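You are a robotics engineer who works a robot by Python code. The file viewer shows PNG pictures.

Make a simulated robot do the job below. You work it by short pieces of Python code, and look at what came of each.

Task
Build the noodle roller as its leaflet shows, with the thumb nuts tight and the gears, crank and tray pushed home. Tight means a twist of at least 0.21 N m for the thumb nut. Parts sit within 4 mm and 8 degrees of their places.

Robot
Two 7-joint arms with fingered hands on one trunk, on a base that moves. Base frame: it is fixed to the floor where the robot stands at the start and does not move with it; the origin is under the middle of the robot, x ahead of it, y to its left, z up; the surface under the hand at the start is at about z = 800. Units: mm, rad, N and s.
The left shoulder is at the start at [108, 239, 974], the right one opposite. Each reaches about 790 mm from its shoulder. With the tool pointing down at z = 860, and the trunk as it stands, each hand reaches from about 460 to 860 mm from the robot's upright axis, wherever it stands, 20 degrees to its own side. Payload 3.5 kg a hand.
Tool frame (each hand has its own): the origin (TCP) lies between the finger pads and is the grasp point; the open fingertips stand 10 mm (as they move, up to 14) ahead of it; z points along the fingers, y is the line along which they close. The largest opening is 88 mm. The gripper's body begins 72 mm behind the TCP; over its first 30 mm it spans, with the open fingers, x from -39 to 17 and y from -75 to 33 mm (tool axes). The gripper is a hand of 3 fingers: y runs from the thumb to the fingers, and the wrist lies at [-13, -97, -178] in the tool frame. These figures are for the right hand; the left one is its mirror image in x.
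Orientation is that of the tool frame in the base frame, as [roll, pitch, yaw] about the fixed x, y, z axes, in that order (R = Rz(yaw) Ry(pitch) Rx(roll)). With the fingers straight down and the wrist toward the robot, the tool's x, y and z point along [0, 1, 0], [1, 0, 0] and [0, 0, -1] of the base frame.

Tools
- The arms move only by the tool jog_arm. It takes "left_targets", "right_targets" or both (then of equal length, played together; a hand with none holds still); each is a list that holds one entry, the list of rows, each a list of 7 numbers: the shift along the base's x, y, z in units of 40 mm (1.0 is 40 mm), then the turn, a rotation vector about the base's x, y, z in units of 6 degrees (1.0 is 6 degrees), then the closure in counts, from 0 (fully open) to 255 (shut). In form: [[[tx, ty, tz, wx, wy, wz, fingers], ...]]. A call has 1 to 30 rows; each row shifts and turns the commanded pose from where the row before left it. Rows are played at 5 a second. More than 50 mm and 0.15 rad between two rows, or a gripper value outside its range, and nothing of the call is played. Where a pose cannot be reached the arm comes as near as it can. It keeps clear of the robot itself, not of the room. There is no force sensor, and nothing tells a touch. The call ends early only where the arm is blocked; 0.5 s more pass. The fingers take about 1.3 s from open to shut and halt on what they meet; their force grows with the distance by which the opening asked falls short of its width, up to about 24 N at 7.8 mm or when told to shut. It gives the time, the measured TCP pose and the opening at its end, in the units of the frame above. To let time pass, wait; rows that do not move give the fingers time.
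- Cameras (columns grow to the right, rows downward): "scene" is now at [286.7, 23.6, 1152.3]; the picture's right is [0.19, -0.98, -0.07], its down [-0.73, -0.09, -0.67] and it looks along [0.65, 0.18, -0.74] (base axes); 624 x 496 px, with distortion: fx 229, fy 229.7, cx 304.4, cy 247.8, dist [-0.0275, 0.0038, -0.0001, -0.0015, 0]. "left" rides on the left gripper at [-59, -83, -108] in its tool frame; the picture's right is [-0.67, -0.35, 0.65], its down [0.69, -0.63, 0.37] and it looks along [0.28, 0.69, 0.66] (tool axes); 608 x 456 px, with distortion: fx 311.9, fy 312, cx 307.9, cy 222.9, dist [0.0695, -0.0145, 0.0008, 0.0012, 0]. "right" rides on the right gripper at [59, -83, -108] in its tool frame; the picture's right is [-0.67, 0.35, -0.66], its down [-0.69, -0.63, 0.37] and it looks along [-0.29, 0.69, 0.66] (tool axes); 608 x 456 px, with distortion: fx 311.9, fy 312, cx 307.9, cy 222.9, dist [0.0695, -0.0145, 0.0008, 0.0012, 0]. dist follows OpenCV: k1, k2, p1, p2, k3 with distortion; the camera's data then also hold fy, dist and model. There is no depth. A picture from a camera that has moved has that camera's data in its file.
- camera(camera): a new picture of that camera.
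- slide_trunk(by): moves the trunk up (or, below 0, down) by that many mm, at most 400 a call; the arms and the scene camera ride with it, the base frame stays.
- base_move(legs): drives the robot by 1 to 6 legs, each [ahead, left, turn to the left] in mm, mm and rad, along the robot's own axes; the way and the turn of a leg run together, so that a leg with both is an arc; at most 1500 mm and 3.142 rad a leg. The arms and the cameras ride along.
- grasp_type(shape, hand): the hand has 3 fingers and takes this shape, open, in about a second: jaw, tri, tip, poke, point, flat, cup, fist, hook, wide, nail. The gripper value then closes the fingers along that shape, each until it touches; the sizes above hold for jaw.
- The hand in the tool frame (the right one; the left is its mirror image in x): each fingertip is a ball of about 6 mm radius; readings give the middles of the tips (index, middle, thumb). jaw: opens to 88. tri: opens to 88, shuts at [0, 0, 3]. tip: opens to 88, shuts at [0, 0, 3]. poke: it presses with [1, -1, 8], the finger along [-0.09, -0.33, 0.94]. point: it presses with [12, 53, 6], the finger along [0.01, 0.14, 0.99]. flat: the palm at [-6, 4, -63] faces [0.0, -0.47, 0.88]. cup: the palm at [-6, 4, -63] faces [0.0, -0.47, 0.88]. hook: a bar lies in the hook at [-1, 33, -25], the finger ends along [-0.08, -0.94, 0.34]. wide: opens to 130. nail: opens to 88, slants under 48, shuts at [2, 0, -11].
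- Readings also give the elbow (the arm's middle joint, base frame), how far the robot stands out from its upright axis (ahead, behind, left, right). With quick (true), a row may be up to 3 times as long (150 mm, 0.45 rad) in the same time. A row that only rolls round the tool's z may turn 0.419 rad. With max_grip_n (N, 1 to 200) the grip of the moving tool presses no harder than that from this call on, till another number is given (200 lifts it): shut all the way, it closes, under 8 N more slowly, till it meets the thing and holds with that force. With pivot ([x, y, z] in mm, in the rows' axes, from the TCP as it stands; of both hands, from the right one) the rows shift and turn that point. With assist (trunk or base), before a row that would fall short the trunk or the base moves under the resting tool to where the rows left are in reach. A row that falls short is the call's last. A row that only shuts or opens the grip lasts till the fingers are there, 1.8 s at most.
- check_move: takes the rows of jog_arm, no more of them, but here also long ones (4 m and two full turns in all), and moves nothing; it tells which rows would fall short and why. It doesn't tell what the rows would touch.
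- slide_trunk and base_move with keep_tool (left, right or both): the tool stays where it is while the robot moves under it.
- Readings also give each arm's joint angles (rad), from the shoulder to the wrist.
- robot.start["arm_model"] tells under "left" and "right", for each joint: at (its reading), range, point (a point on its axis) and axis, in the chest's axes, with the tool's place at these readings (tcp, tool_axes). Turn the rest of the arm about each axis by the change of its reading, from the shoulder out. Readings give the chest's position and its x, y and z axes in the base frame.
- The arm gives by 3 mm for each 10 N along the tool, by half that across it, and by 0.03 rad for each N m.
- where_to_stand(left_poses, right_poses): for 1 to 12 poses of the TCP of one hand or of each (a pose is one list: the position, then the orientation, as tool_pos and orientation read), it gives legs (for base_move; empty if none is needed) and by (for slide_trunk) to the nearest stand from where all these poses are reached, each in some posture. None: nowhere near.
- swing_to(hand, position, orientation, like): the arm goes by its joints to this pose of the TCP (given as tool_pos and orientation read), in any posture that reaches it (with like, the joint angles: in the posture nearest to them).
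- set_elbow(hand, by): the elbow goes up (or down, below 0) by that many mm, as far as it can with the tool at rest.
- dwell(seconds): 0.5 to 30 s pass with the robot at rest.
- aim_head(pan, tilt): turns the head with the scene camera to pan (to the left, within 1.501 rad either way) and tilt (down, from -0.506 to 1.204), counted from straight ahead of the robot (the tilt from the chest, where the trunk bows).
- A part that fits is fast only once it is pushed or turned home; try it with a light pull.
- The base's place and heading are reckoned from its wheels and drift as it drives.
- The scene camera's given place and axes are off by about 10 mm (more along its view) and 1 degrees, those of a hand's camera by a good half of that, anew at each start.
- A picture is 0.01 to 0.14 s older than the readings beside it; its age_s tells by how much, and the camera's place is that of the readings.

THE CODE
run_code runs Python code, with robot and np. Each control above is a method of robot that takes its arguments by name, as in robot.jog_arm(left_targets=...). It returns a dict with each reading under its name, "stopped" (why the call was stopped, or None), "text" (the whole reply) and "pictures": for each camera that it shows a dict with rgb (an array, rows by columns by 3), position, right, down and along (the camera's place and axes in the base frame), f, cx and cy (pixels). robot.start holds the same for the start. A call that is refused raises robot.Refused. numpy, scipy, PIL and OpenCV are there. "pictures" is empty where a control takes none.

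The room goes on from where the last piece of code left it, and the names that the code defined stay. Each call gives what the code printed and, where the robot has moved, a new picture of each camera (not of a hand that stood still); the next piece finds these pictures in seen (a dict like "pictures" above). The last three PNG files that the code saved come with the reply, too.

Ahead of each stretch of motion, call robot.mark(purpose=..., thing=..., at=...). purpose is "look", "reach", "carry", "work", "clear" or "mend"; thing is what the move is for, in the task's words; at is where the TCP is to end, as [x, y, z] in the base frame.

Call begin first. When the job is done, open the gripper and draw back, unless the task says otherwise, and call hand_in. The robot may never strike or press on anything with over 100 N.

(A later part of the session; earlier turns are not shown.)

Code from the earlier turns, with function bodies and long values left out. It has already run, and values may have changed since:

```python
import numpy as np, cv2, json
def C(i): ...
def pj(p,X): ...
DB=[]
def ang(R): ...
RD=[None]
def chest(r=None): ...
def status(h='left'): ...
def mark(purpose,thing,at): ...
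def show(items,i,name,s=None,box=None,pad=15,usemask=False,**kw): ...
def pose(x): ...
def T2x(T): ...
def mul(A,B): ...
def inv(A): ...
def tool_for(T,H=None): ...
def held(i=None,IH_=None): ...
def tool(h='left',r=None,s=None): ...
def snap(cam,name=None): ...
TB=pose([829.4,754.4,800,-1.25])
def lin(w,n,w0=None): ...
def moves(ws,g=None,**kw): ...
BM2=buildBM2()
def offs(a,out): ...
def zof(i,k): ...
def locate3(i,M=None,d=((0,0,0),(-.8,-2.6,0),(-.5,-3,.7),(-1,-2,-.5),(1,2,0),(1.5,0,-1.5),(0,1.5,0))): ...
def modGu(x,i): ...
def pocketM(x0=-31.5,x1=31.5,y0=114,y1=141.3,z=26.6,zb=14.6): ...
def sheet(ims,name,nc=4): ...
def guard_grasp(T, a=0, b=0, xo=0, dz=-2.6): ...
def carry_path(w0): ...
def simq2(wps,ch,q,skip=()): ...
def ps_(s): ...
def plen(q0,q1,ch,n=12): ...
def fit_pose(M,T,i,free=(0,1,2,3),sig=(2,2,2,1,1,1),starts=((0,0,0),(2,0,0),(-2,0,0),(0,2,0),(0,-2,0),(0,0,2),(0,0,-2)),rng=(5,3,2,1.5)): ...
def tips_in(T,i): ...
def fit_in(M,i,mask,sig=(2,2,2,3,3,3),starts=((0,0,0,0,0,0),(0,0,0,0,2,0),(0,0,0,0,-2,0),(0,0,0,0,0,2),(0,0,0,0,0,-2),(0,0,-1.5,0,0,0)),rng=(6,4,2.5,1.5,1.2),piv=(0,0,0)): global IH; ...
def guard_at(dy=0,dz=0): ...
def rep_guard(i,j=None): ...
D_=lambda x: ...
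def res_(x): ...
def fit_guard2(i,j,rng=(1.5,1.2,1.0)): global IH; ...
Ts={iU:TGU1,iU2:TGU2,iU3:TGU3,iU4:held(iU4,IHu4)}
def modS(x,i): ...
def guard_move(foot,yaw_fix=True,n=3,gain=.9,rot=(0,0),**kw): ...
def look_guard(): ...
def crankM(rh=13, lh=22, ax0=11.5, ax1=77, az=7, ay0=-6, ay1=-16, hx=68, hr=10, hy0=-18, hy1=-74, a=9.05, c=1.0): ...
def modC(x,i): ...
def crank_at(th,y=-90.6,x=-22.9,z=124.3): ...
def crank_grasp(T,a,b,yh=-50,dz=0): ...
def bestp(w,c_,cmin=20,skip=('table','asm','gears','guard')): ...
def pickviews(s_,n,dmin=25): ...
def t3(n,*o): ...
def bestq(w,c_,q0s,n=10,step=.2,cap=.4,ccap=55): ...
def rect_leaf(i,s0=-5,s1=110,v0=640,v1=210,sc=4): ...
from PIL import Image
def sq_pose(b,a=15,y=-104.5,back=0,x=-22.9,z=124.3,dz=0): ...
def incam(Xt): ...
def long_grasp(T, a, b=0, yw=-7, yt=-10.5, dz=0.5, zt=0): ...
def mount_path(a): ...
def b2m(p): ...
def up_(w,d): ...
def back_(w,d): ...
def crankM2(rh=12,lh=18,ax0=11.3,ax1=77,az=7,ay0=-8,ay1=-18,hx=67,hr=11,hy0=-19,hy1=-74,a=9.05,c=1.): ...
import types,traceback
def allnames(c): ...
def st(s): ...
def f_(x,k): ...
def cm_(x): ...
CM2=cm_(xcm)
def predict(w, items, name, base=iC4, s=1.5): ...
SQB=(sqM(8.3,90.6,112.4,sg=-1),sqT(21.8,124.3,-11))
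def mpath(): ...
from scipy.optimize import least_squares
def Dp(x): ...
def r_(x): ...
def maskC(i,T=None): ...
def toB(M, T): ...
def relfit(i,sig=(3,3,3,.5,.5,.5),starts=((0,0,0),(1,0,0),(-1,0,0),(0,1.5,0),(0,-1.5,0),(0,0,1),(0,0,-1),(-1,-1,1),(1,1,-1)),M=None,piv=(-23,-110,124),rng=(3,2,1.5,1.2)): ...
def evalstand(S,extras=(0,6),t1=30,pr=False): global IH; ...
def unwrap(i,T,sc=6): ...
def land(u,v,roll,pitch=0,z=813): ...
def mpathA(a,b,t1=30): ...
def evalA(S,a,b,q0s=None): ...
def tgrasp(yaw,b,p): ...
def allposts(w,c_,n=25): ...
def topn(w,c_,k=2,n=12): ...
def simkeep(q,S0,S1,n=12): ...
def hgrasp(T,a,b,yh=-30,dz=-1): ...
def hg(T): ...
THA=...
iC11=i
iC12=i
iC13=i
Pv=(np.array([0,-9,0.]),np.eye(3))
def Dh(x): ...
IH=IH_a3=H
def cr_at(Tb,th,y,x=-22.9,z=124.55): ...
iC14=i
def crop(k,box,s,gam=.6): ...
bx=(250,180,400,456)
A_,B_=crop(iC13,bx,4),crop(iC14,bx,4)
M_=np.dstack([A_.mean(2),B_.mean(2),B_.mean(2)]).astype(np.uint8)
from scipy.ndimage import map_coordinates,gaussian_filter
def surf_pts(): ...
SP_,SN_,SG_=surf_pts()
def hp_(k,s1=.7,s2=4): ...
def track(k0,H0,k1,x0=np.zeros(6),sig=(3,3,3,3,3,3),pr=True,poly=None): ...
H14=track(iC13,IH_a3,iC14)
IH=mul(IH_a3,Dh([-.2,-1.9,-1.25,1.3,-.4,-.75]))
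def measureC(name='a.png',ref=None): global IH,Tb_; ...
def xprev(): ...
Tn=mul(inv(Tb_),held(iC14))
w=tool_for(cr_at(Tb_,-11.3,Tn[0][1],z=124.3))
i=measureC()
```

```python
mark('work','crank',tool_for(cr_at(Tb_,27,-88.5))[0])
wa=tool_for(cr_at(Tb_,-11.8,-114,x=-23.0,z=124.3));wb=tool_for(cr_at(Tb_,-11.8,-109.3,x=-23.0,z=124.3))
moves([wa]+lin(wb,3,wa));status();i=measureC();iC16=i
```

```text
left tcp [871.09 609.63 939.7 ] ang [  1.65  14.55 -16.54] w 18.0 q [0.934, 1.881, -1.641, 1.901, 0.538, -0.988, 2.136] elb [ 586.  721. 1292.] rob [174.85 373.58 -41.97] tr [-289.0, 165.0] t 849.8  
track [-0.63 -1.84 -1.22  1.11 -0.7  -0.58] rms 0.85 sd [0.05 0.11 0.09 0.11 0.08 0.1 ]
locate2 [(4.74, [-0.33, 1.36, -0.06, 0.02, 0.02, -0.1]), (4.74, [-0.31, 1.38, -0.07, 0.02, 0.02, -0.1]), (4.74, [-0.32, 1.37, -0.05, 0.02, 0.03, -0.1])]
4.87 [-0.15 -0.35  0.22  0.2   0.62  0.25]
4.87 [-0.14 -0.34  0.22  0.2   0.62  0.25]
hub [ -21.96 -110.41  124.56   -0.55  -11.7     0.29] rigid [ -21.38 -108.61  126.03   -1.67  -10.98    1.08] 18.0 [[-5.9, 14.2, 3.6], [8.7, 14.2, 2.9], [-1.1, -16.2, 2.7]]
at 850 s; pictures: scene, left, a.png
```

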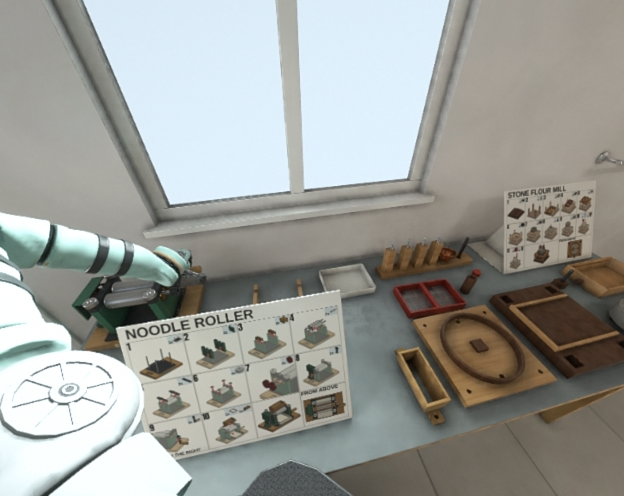

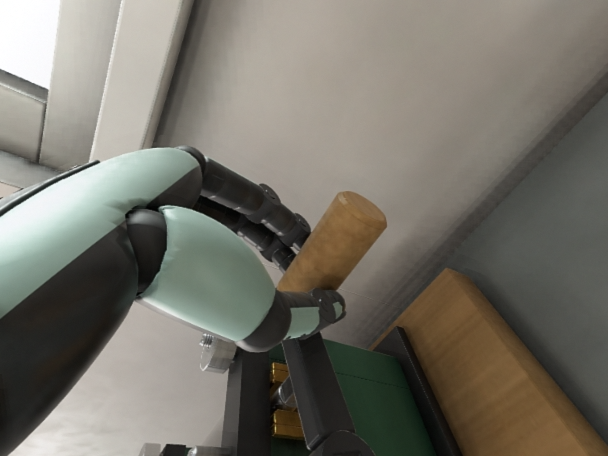

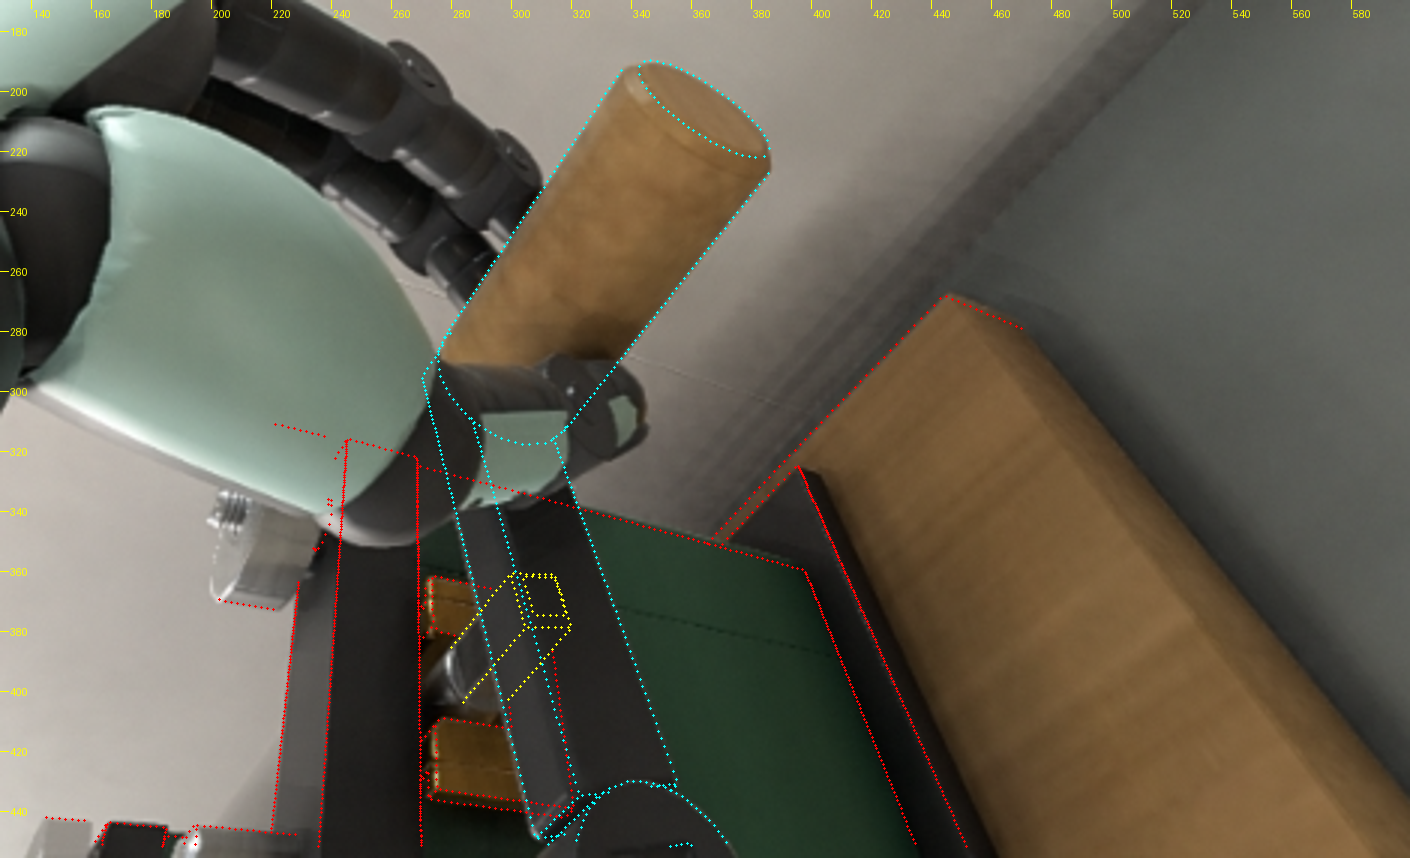

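```python
wb=tool_for(cr_at(Tb_,-11.6,-105.0,x=-22.6,z=124.55))
moves(lin(wb,3));status();i=measureC();iC17=i
```

```text
left tcp [871.79 615.5  939.2 ] ang [  2.22  14.04 -16.42] w 18.0 q [0.923, 1.894, -1.644, 1.895, 0.527, -0.967, 2.149] elb [ 581.  716. 1291.] rob [174.95 373.56 -41.97] tr [-289.0, 165.0] t 850.8  
track [-1.08 -5.07 -2.16  3.49 -1.16 -0.89] rms 1.21 sd [0.06 0.13 0.11 0.12 0.09 0.11]
locate2 [(4.44, [-0.69, 0.85, 0.3, 0.04, 0.15, -0.13]), (4.43, [-0.68, 0.88, 0.31, 0.04, 0.15, -0.13]), (4.43, [-0.69, 0.89, 0.3, 0.04, 0.15, -0.13])]
4.54 [-0.14 -0.39  0.19  0.23  0.6   0.26]
4.54 [-0.13 -0.36  0.18  0.22  0.6   0.25]
hub [ -23.21 -108.02  123.03    2.58  -12.09   -1.01] rigid [ -21.97 -102.98  125.64   -0.97  -10.92    0.56] 18.0 [[-5.9, 14.2, 3.6], [8.7, 14.2, 2.9], [-1.4, -15.7, 1.9]]
at 851 s; pictures: scene, left, a.png
```

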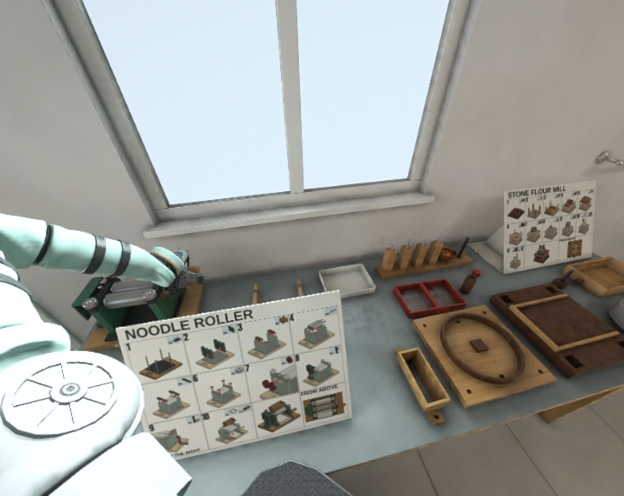

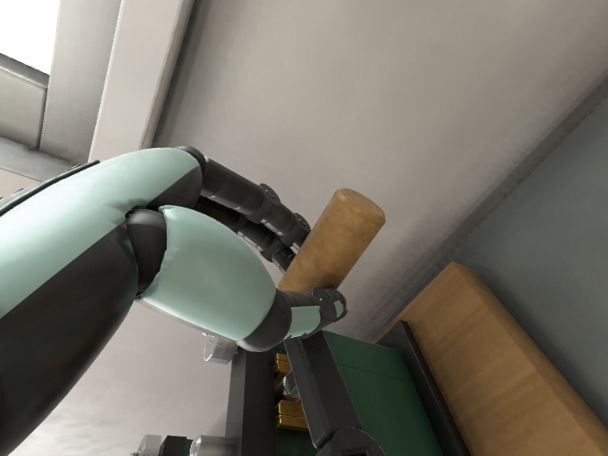

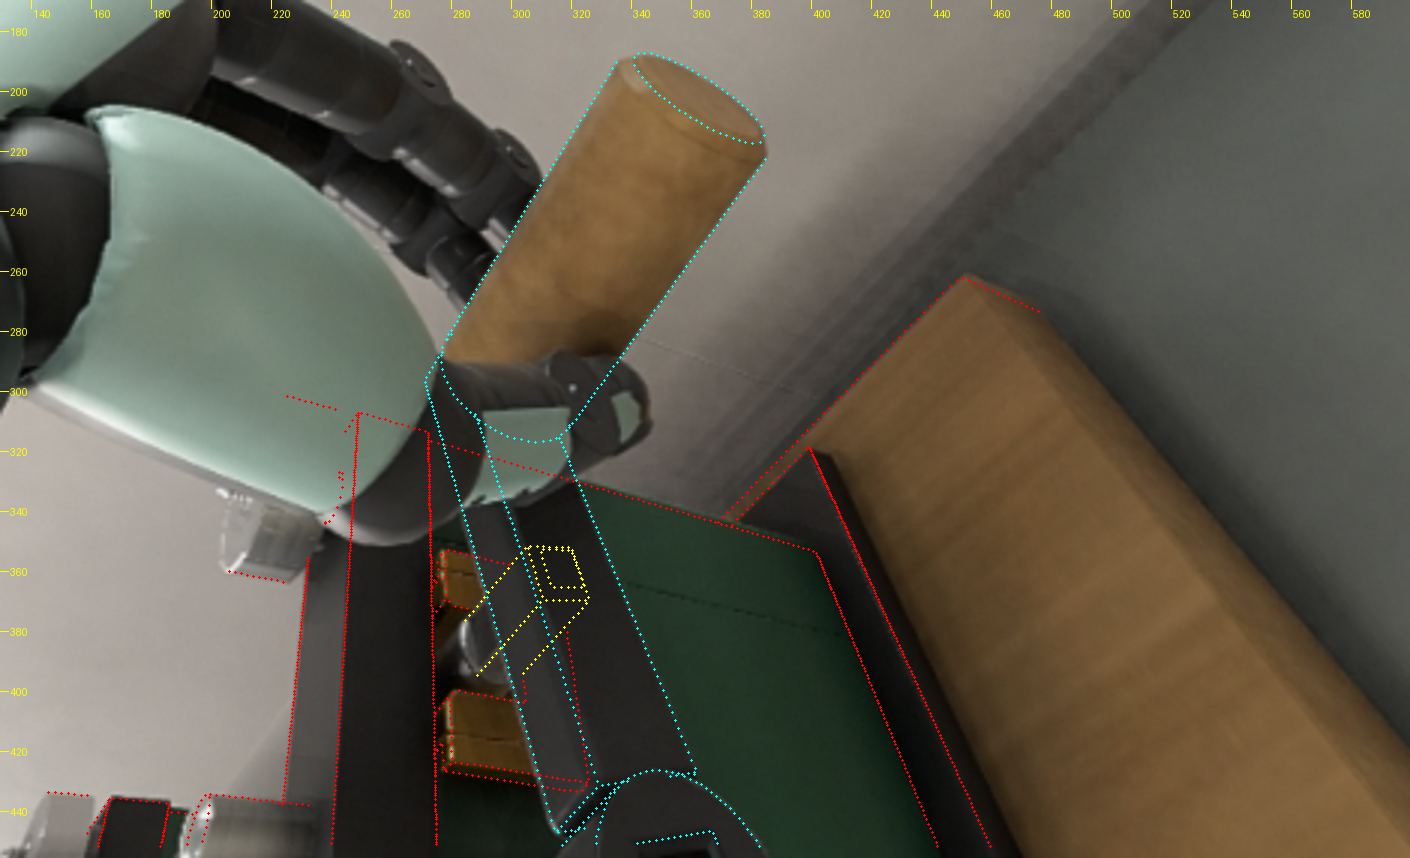

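```python
IH17=IH;IH16=mul(IH_a3,Dh([-.63,-1.84,-1.22,1.11,-.7,-.58]))
PG=(np.array([67.7,-32,0.]),np.eye(3))
def lead(T,d): return mul(T,mul(mul(PG,pose([0,0,0,-d,0,0])),inv(PG)))
wb=tool_for(lead(cr_at(Tb_,-11.6,-105.0,x=-22.9,z=123.7),2.5),IH16);print(wb[0]-tool()[0],ang(wb[1])-ang(tool()[1]))
moves(lin(wb,3));status();i=measureC();iC18=i
```

```text
[-0.43 -0.44 -0.64] [-2.57  0.71  0.01]
left tcp [871.1  614.63 937.9 ] ang [ -0.19  14.73 -16.54] w 17.2 q [0.916, 1.899, -1.644, 1.899, 0.482, -0.937, 2.135] elb [ 583.  722. 1295.] rob [174.85 373.58 -41.97] tr [-289.0, 165.0] t 851.9  
track [-1.35 -6.3  -2.08  4.41 -0.72 -1.92] rms 1.31 sd [0.06 0.13 0.11 0.12 0.09 0.11]
locate2 [(4.46, [0.2, 1.41, 0.12, 0.05, 0.12, -0.07]), (4.46, [0.2, 1.45, 0.11, 0.06, 0.11, -0.08]), (4.46, [0.19, 1.41, 0.12, 0.06, 0.11, -0.08])]
4.62 [-0.24 -0.65  0.26  0.27  0.64  0.35]
4.62 [-0.24 -0.64  0.27  0.27  0.64  0.34]
hub [ -22.97 -107.38  122.9     0.91  -11.71   -1.53] rigid [ -21.06 -101.22  125.75   -3.58  -10.93    1.25] 17.2 [[-5.9, 14.2, 3.6], [8.7, 14.2, 2.9], [-1.4, -15.7, 1.9]]
at 852 s; pictures: scene, a.png
```

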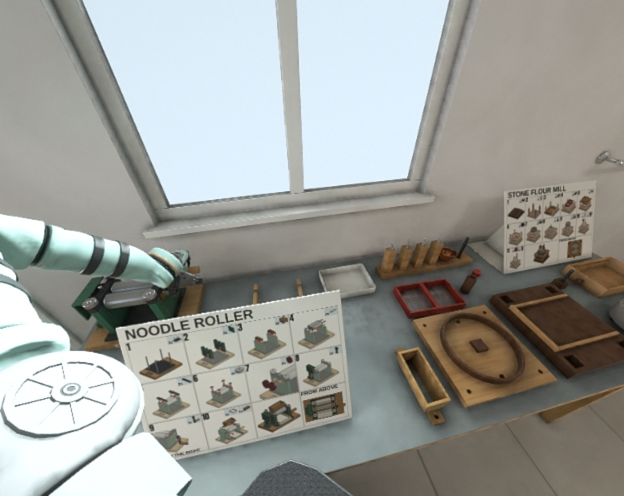

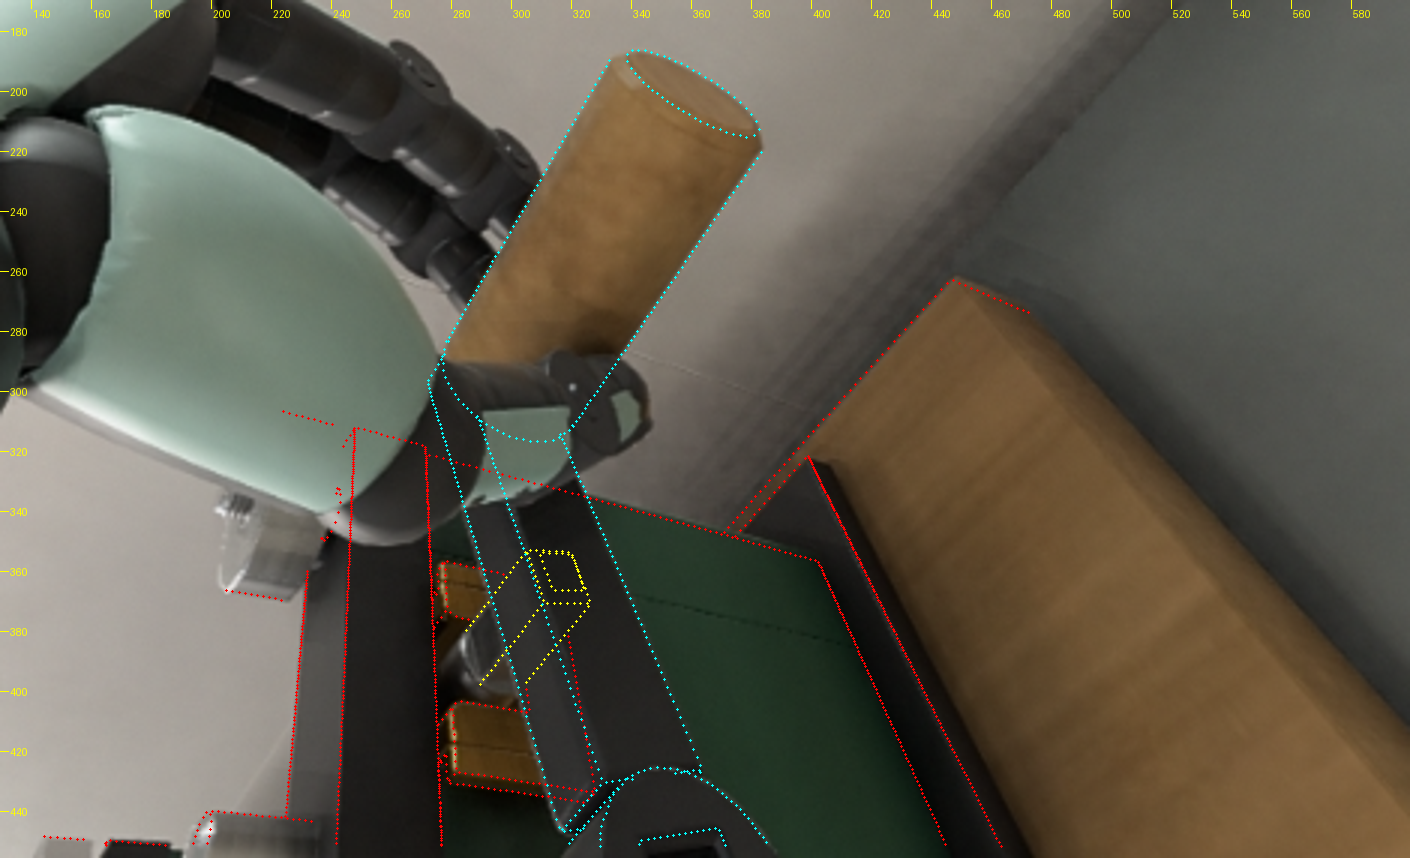

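```python
j2=snap('scene');jprev=[k for k in range(len(DB)-1) if DB[k]['cam']=='scene'][-1];print(jprev,j2)
bx=(70,235,230,345)
A_,B_=crop(jprev,bx,6,.7),crop(j2,bx,6,.7)
Image.fromarray(np.vstack([A_,B_])).save('a.png')
Image.fromarray(np.hstack([crop(k,(250,330,400,456),4,.5) for k in(iC16,iC17,iC18)])).save('b.png')
```

```text
389 400
at 852 s; pictures: a.png, b.png
```

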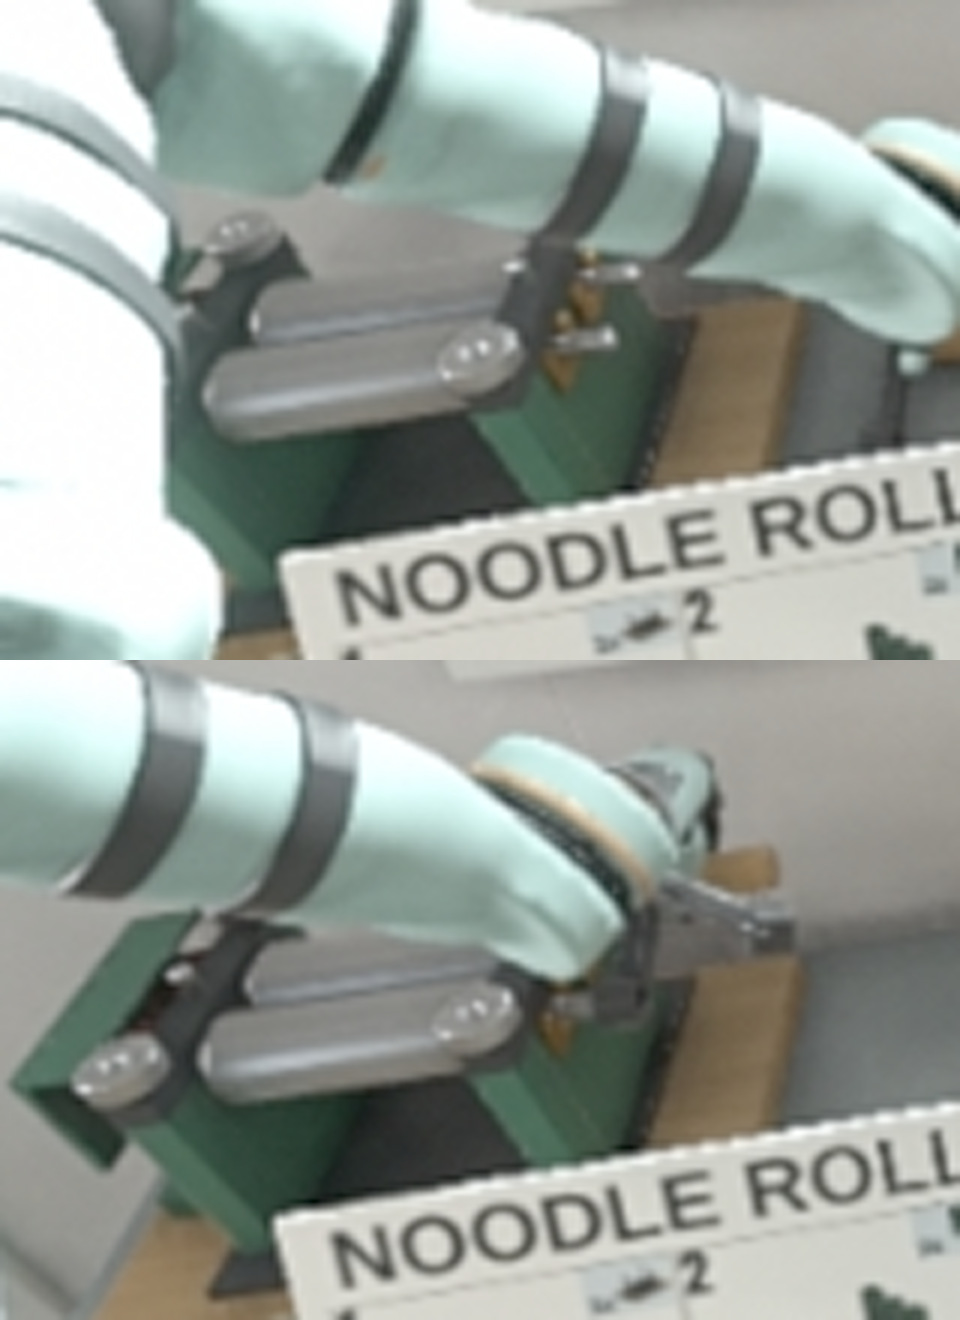

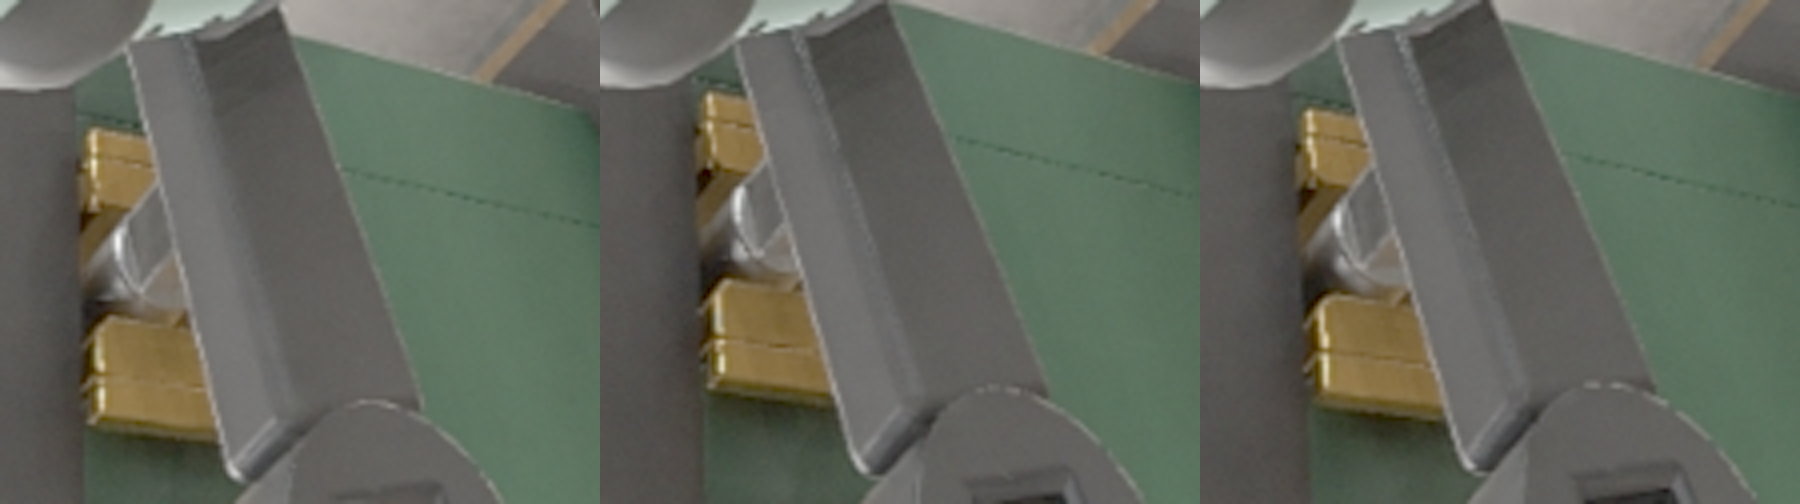

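```python
js_=[j2]+[snap('scene') for _ in range(5)]
avg=np.mean([DB[k]['rgb'].astype(np.float32)/DB[k]['rgb'][280:340,80:200].mean()*90 for k in js_],0);ja=js_[-1];DB[ja]['rgb']=np.clip(avg,0,255).astype(np.uint8);DB[ja].pop('g',None)
m=np.full((496,624),255,np.uint8);cv2.fillPoly(m,[np.array([(70,283),(100,279),(130,280),(152,286),(166,292),(166,303),(180,303),(182,284),(215,284),(215,305),(113,326),(113,345),(70,345)],np.int32)],0);DB[ja]['mask']=m
try:
    Ts=relfit(ja,sig=(6,6,6,.3,.3,.3),starts=((0,0,0),(0,3,0),(0,-3,0),(0,0,3),(0,0,-3)),rng=(2,1.5,1))
except Exception as e: traceback.print_exc();Ts=TB
Tc=mul(inv(Tb_),held(iC18));Dq=mul(Ts,inv(TB))
show([(BM2,Ts),(CM2,mul(Ts,Tc))],ja,'a.png',s=12,box=(125,250,215,320),usemask=False)
Image.fromarray(crop(ja,(125,250,215,320),12,.6)).save('b.png')
```

```text
Traceback (most recent call last):
  File "code473", line 5, in <module>
    Ts=relfit(ja,sig=(6,6,6,.3,.3,.3),starts=((0,0,0),(0,3,0),(0,-3,0),(0,0,3),(0,0,-3)),rng=(2,1.5,1))
  File "code445", line 7, in relfit
    x=fit(lambda x,k:(M,D(x)),np.r_[d,0,0,0],[i],rng=rng,verbose=False,extra_res=lambda x:x/np.array(sig));out.append((score(M,D(x),i),x))
  File "<string>", line 63, in fit
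  File "<string>", line 51, in samples
KeyError: 'g'
Traceback (most recent call last):
  File "code473", line 8, in <module>
    show([(BM2,Ts),(CM2,mul(Ts,Tc))],ja,'a.png',s=12,box=(125,250,215,320),usemask=False)
    ~~~~^^^^^^^^^^^^^^^^^^^^^^^^^^^^^^^^^^^^^^^^^^^^^^^^^^^^^^^^^^^^^^^^^^^^^^^^^^^^^^^^^
KeyError: 'g'
at 852 s; pictures: none, as the robot has not moved
```

```python
g0=DB[js_[0]]['g'];print(type(g0),getattr(g0,'shape',None),getattr(g0,'dtype',None))
DB[ja]['g']=np.mean([DB[k]['g'] for k in js_[:-1]],0).astype(g0.dtype) if hasattr(g0,'shape') else g0
Ts=relfit(ja,sig=(6,6,6,.3,.3,.3),starts=((0,0,0),(0,3,0),(0,-3,0),(0,0,3),(0,0,-3)),rng=(2,1.5,1))
Tc=mul(inv(Tb_),held(iC18));Dq=mul(Ts,inv(TB))
show([(BM2,Ts),(CM2,mul(Ts,Tc))],ja,'a.png',s=12,box=(125,250,215,320),usemask=False)
Image.fromarray(crop(ja,(125,250,215,320),12,.6)).save('b.png')
```

```text
<class 'numpy.ndarray'> (496, 624) float32
4.6 [-1.61 -2.7   2.14 -0.08  0.04 -0.1 ]
4.6 [-1.69 -2.75  2.17 -0.08  0.04 -0.09]
4.6 [-1.66 -2.72  2.13 -0.08  0.04 -0.08]
4.59 [-0.9  -1.81  1.37 -0.08  0.05 -0.09]
at 852 s; pictures: a.png, b.png
```

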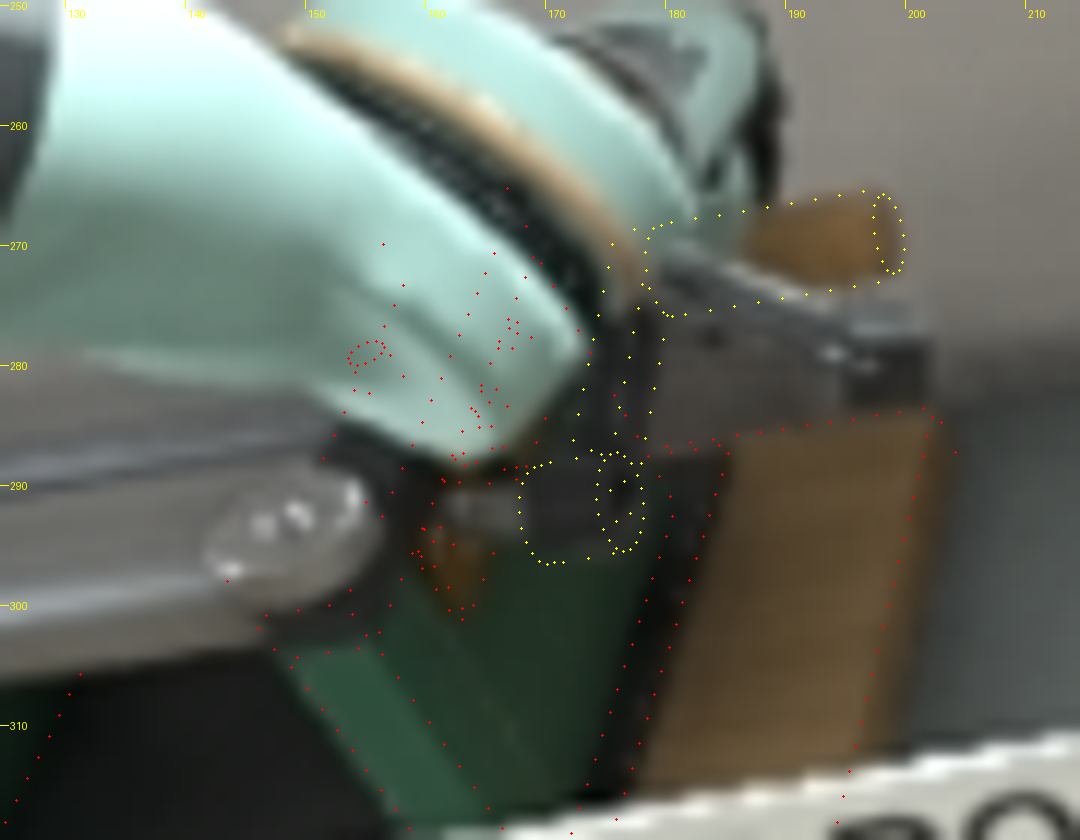

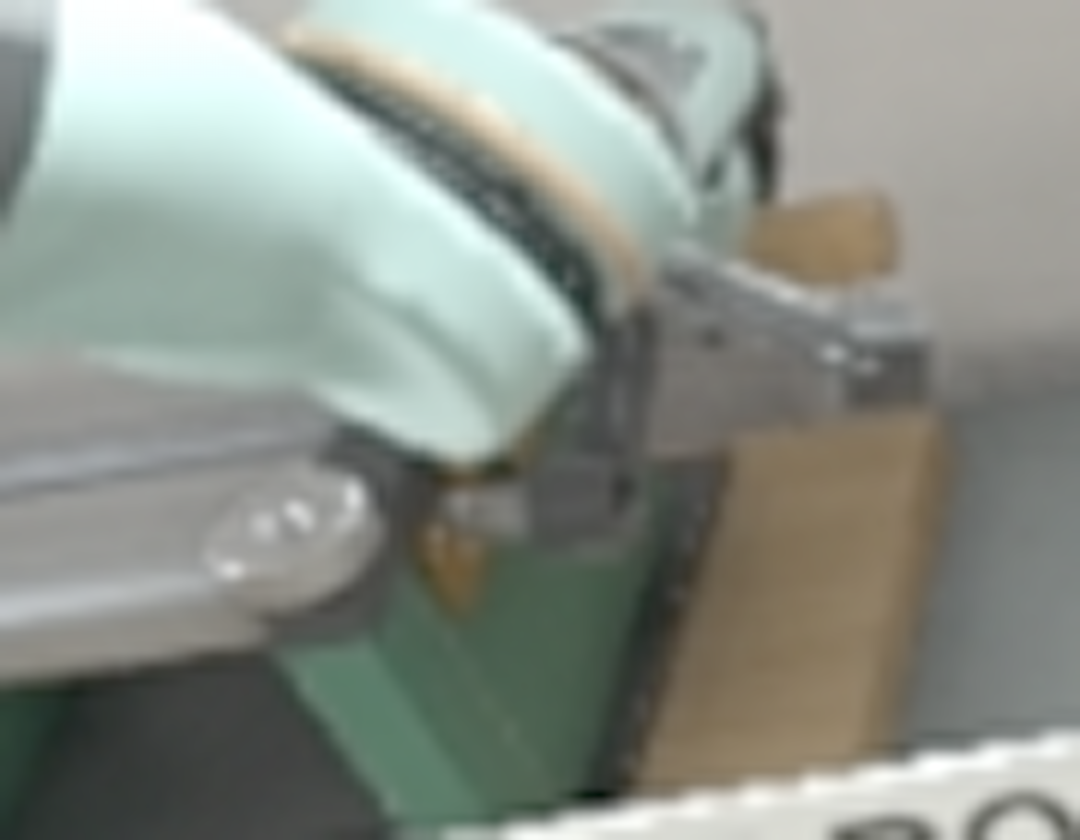

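```python
def about_axis(w,dth,dy=0,Tb=None,x=-22.9,z=124.4):
    Tb=Tb or Tb_;A_=mul(Tb,(np.array([x,0,z]),np.eye(3)));return mul(mul(mul(A_,pose([0,dy,0,0,dth,0])),inv(A_)),w)
w0=tool();W=[about_axis(w0,d) for d in(2,5,8.5,12,15,17)]
print(ps_(simq2(W,chest(),np.array(RD[0]['left_joint angles']))))
moves(W);status();i=measureC();iC19=i
```

```text
err 0.0 mar 0.63 j4 tv 0.6 {'wall': 48, 'sill': 45, 'asm': 33} q [1.0, 1.83, -1.65, 1.69, 1.05, -0.76, 1.49] elb [593.0, 710.0, 1282.0]
left tcp [871.27 613.98 918.1 ] ang [-4.94 14.38  1.35] w 17.1 q [0.988, 1.84, -1.634, 1.703, 1.052, -0.764, 1.487] elb [ 593.  709. 1285.] rob [174.85 373.58 -41.97] tr [-289.0, 165.0] t 853.6  
track [-1.1  -3.7  -2.23  3.3  -0.67 -2.5 ] rms 2.34 sd [0.1  0.22 0.19 0.23 0.2  0.15]
locate2 [(3.87, [0.33, 1.09, 1.77, 0.08, 0.05, -0.03]), (3.87, [0.32, 1.1, 1.76, 0.09, 0.05, -0.02]), (3.87, [0.32, 1.08, 1.76, 0.09, 0.05, -0.02])]
4.05 [-0.05 -0.75  0.37  0.51  0.62  0.38]
4.04 [-0.05 -0.76  0.37  0.51  0.62  0.38]
hub [ -21.74 -102.81  122.65   -0.79    5.64   -1.73] rigid [-19.59 -99.25 125.1   -4.1    6.34   0.4 ] 17.1 [[-5.9, 14.2, 3.6], [8.7, 14.4, 4.3], [-1.3, -15.9, 2.1]]
at 854 s; pictures: scene, left, a.png
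```

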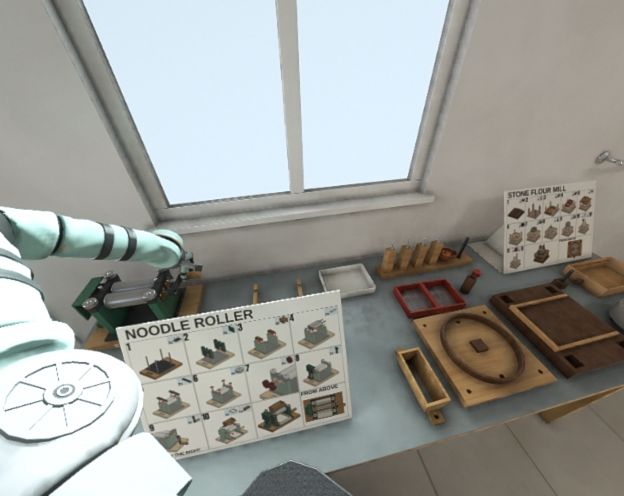

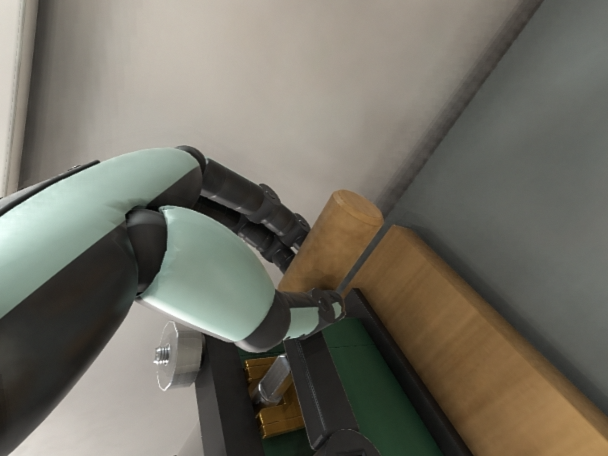

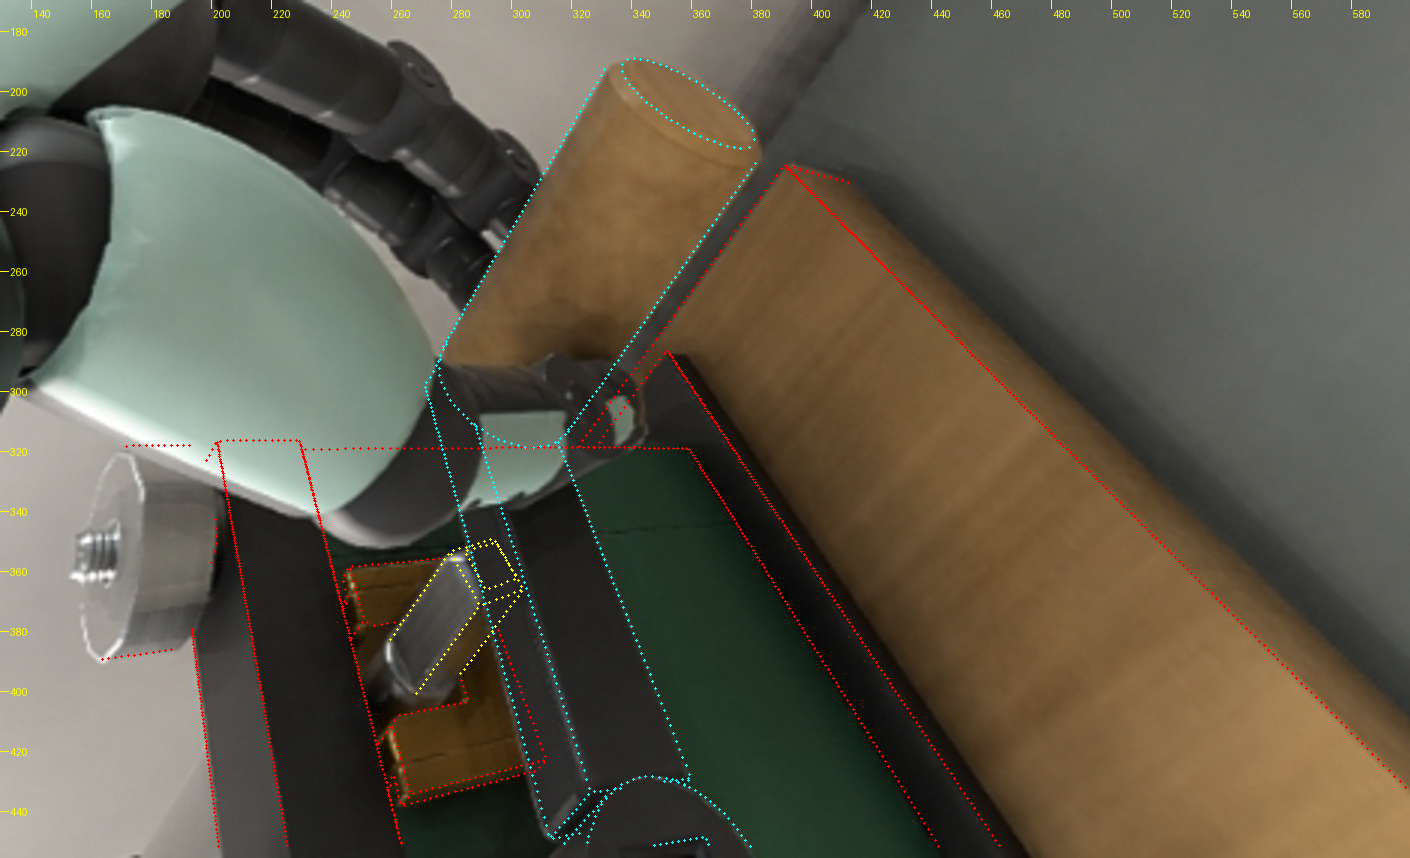

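```python
w0=tool();W=[about_axis(w0,d) for d in(2.5,6,10,14,18,21,23)]
print(ps_(simq2(W,chest(),np.array(RD[0]['left_joint angles']))))
moves(W);status();i=measureC();iC20=i
IHt=IH;fit_in(CM2,i,[THA],piv=(0,-9,0),sig=(2,2,2,3,3,3),starts=[(0,0,0,0,0,0),(-.5,-1,1,0,0,0)],rng=(3,2,1.5,1.2));print(T2x(mul(inv(Tb_),held(i))).round(2))
```

```text
err 0.0 mar 0.74 j2 tv 0.8 {'wall': 46, 'sill': 42, 'asm': 28} q [1.04, 1.65, -1.65, 1.31, 1.9, -0.96, 0.76] elb [623.0, 677.0, 1251.0]
left tcp [861.33 616.25 893.  ] ang [-9.7  11.4  24.56] w 15.8 q [1.131, 1.676, -1.761, 1.353, 1.897, -0.927, 0.775] elb [ 624.  676. 1255.] rob [174.85 373.58 -41.91] tr [-289.0, 165.0] t 855.6  
track [  0.85 -13.17   6.63  18.04   7.87  -0.2 ] rms 3.65 sd [0.13 0.3  0.23 0.21 0.12 0.16]
locate2 [(4.13, [-0.17, -0.23, 0.51, 0.11, 0.06, 0.09]), (4.13, [-0.17, -0.22, 0.51, 0.11, 0.06, 0.1]), (4.13, [-0.18, -0.25, 0.51, 0.11, 0.06, 0.1])]
4.17 [ 0.01 -0.3   0.11  0.18  0.12  0.27]
4.17 [ 0.02 -0.29  0.11  0.17  0.12  0.26]
hub [ -20.39 -112.54  130.84   17.7    36.25    8.94] rigid [-21.12 -99.03 123.8   -4.34  29.54  -1.69] 15.8 [[-6.2, 13.1, 3.5], [8.7, 14.4, 4.3], [2.0, -16.7, 3.9]]
score [2.0, 2.07] dx [ 0.64  0.52  1.01 -1.17  0.1   3.42]
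[ -18.93 -111.81  131.65   16.28   36.53   11.52]
at 856 s; pictures: scene, left, a.png
```

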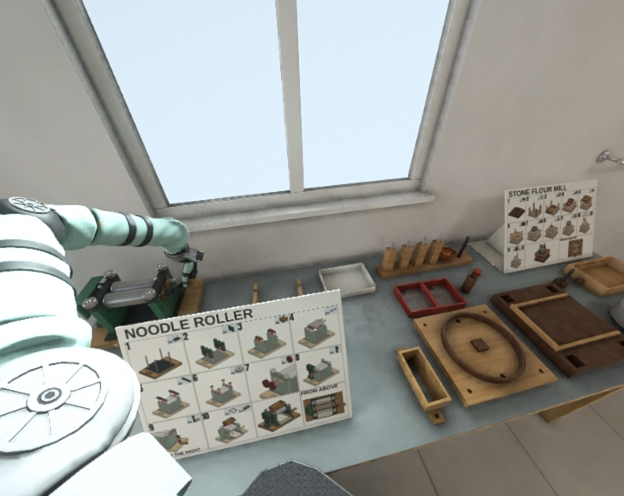

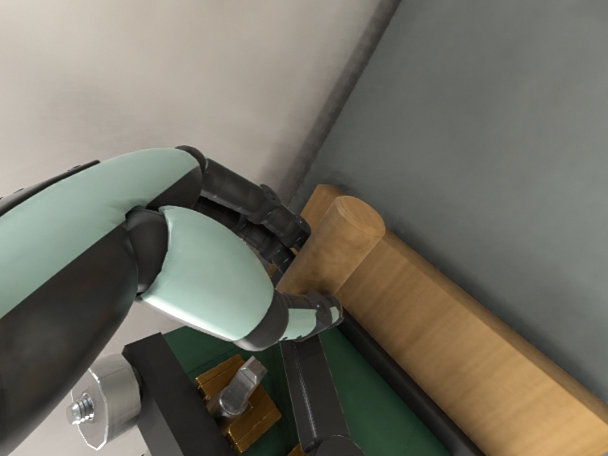

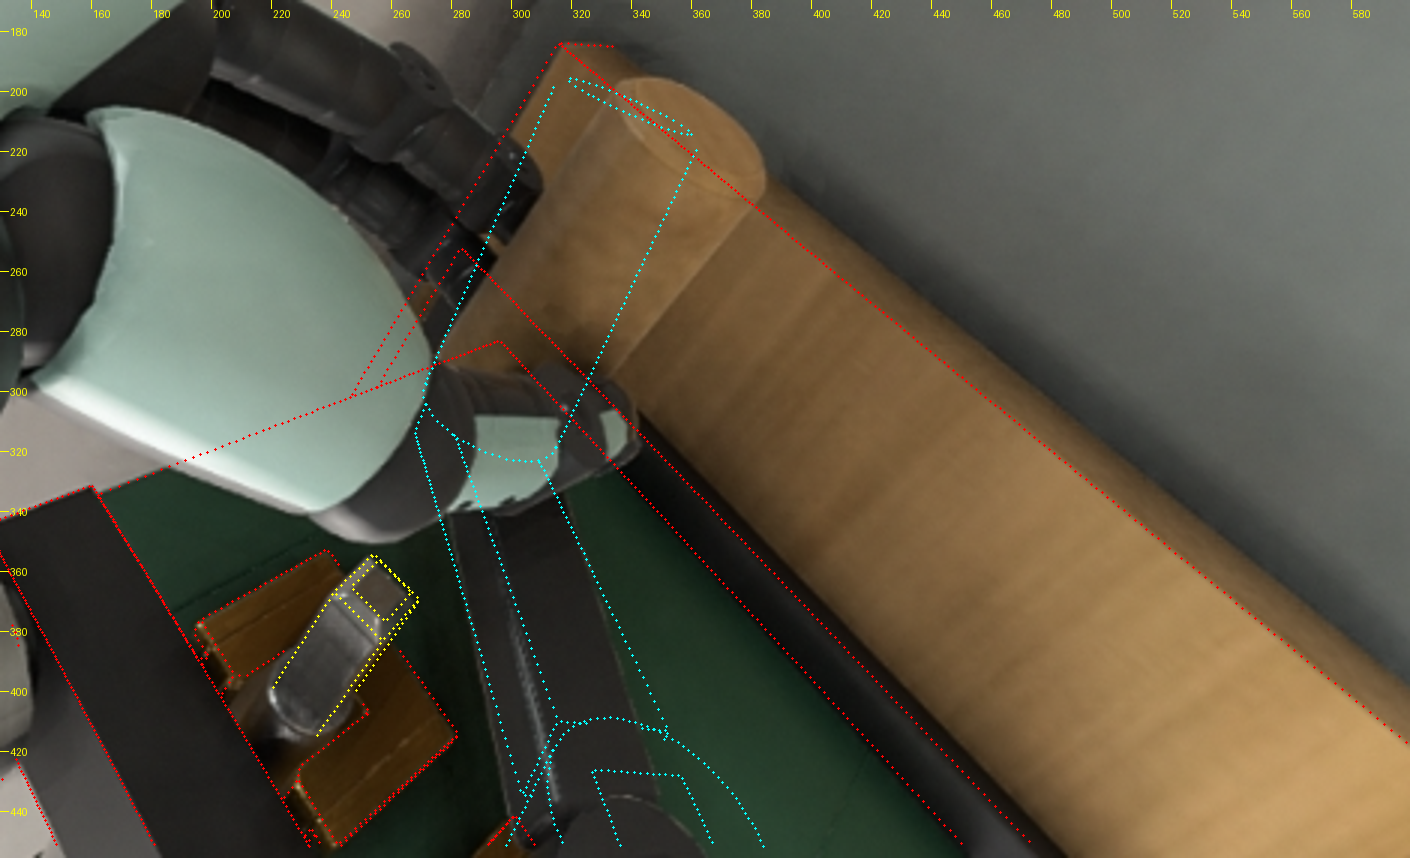

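```python
def measureC(name='a.png',H0=None):
    global IH,Tb_
    i=snap('left');IH=H0 or IH
    return remeasure(i,name)
def remeasure(i,name='a.png'):
    global IH,Tb_
    fit_in(CM2,i,[THA],piv=(0,-9,0),sig=(2,2,2,3,3,3),starts=[(0,0,0,0,0,0),(0,2,0,-1.5,0,0),(0,-2,0,1.5,0,0),(0,2,0,-1.5,0,-2),(0,0,0,0,0,-2),(0,4,0,-3,0,-1)],rng=(4,3,2,1.5,1.2))
    maskC(i);locate3(i,d=((0,0,0),(-.5,.7,.7),(-1.5,0,0),(0,2,0),(0,-2,0),(0,0,2),(0,0,-2)));Tb_=relfit(i,piv=(0,-110,124),starts=((0,0,0),))
    print('hub',T2x(mul(inv(Tb_),held(i))).round(2),'in hand',xprev().round(1),'rigid',T2x(mul(inv(Tb_),held(i,IH_a3))).round(2),RD[0]['left_width'],RD[0]['left_fingertips'])
    Dq=mul(Tb_,inv(TB));show([(BM2,Tb_),(SQB[0],mul(Dq,SQB[1])),(CM2,held(i))],i,name,s=3,box=(130,150,600,456))
    return i
IH=IH_a3;remeasure(iC20)
Tq=fit_pose(SQB[0],mul(mul(Tb_,inv(TB)),SQB[1]),iC20,free=(0,1,2,4),sig=(.5,2,.5,1,8,1),starts=((0,0,0),(0,1,0),(0,2,0)),rng=(3,2,1.5,1));print(T2x(mul(inv(Tb_),Tq)).round(2))
```

```text
score [3.99, 4.14, 4.12, 4.17, 4.0, 4.17] dx [-0.8   1.76 -0.31 -0.68 -0.12 -1.17]
locate2 [(4.18, [-0.17, -0.25, 0.5, 0.1, 0.06, 0.1]), (4.18, [-0.17, -0.24, 0.51, 0.1, 0.06, 0.1]), (4.18, [-0.16, -0.23, 0.51, 0.1, 0.06, 0.1])]
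4.22 [ 0.   -0.3   0.11  0.17  0.12  0.26]
hub [-21.87 -97.24 123.67  -5.11  29.4   -3.24] in hand [-0.8  1.8 -0.3 -0.7 -0.1 -1.2] rigid [-21.13 -99.04 123.81  -4.33  29.55  -1.69] 15.8 [[-6.2, 13.1, 3.5], [8.7, 14.4, 4.3], [2.0, -16.7, 3.9]]
fit [ 0.47  0.79  0.09 -0.16] [5.3, 5.3, 5.3]
[ 22.25   0.79 124.48   0.   -11.16  -0.  ]
at 856 s; pictures: a.png
```

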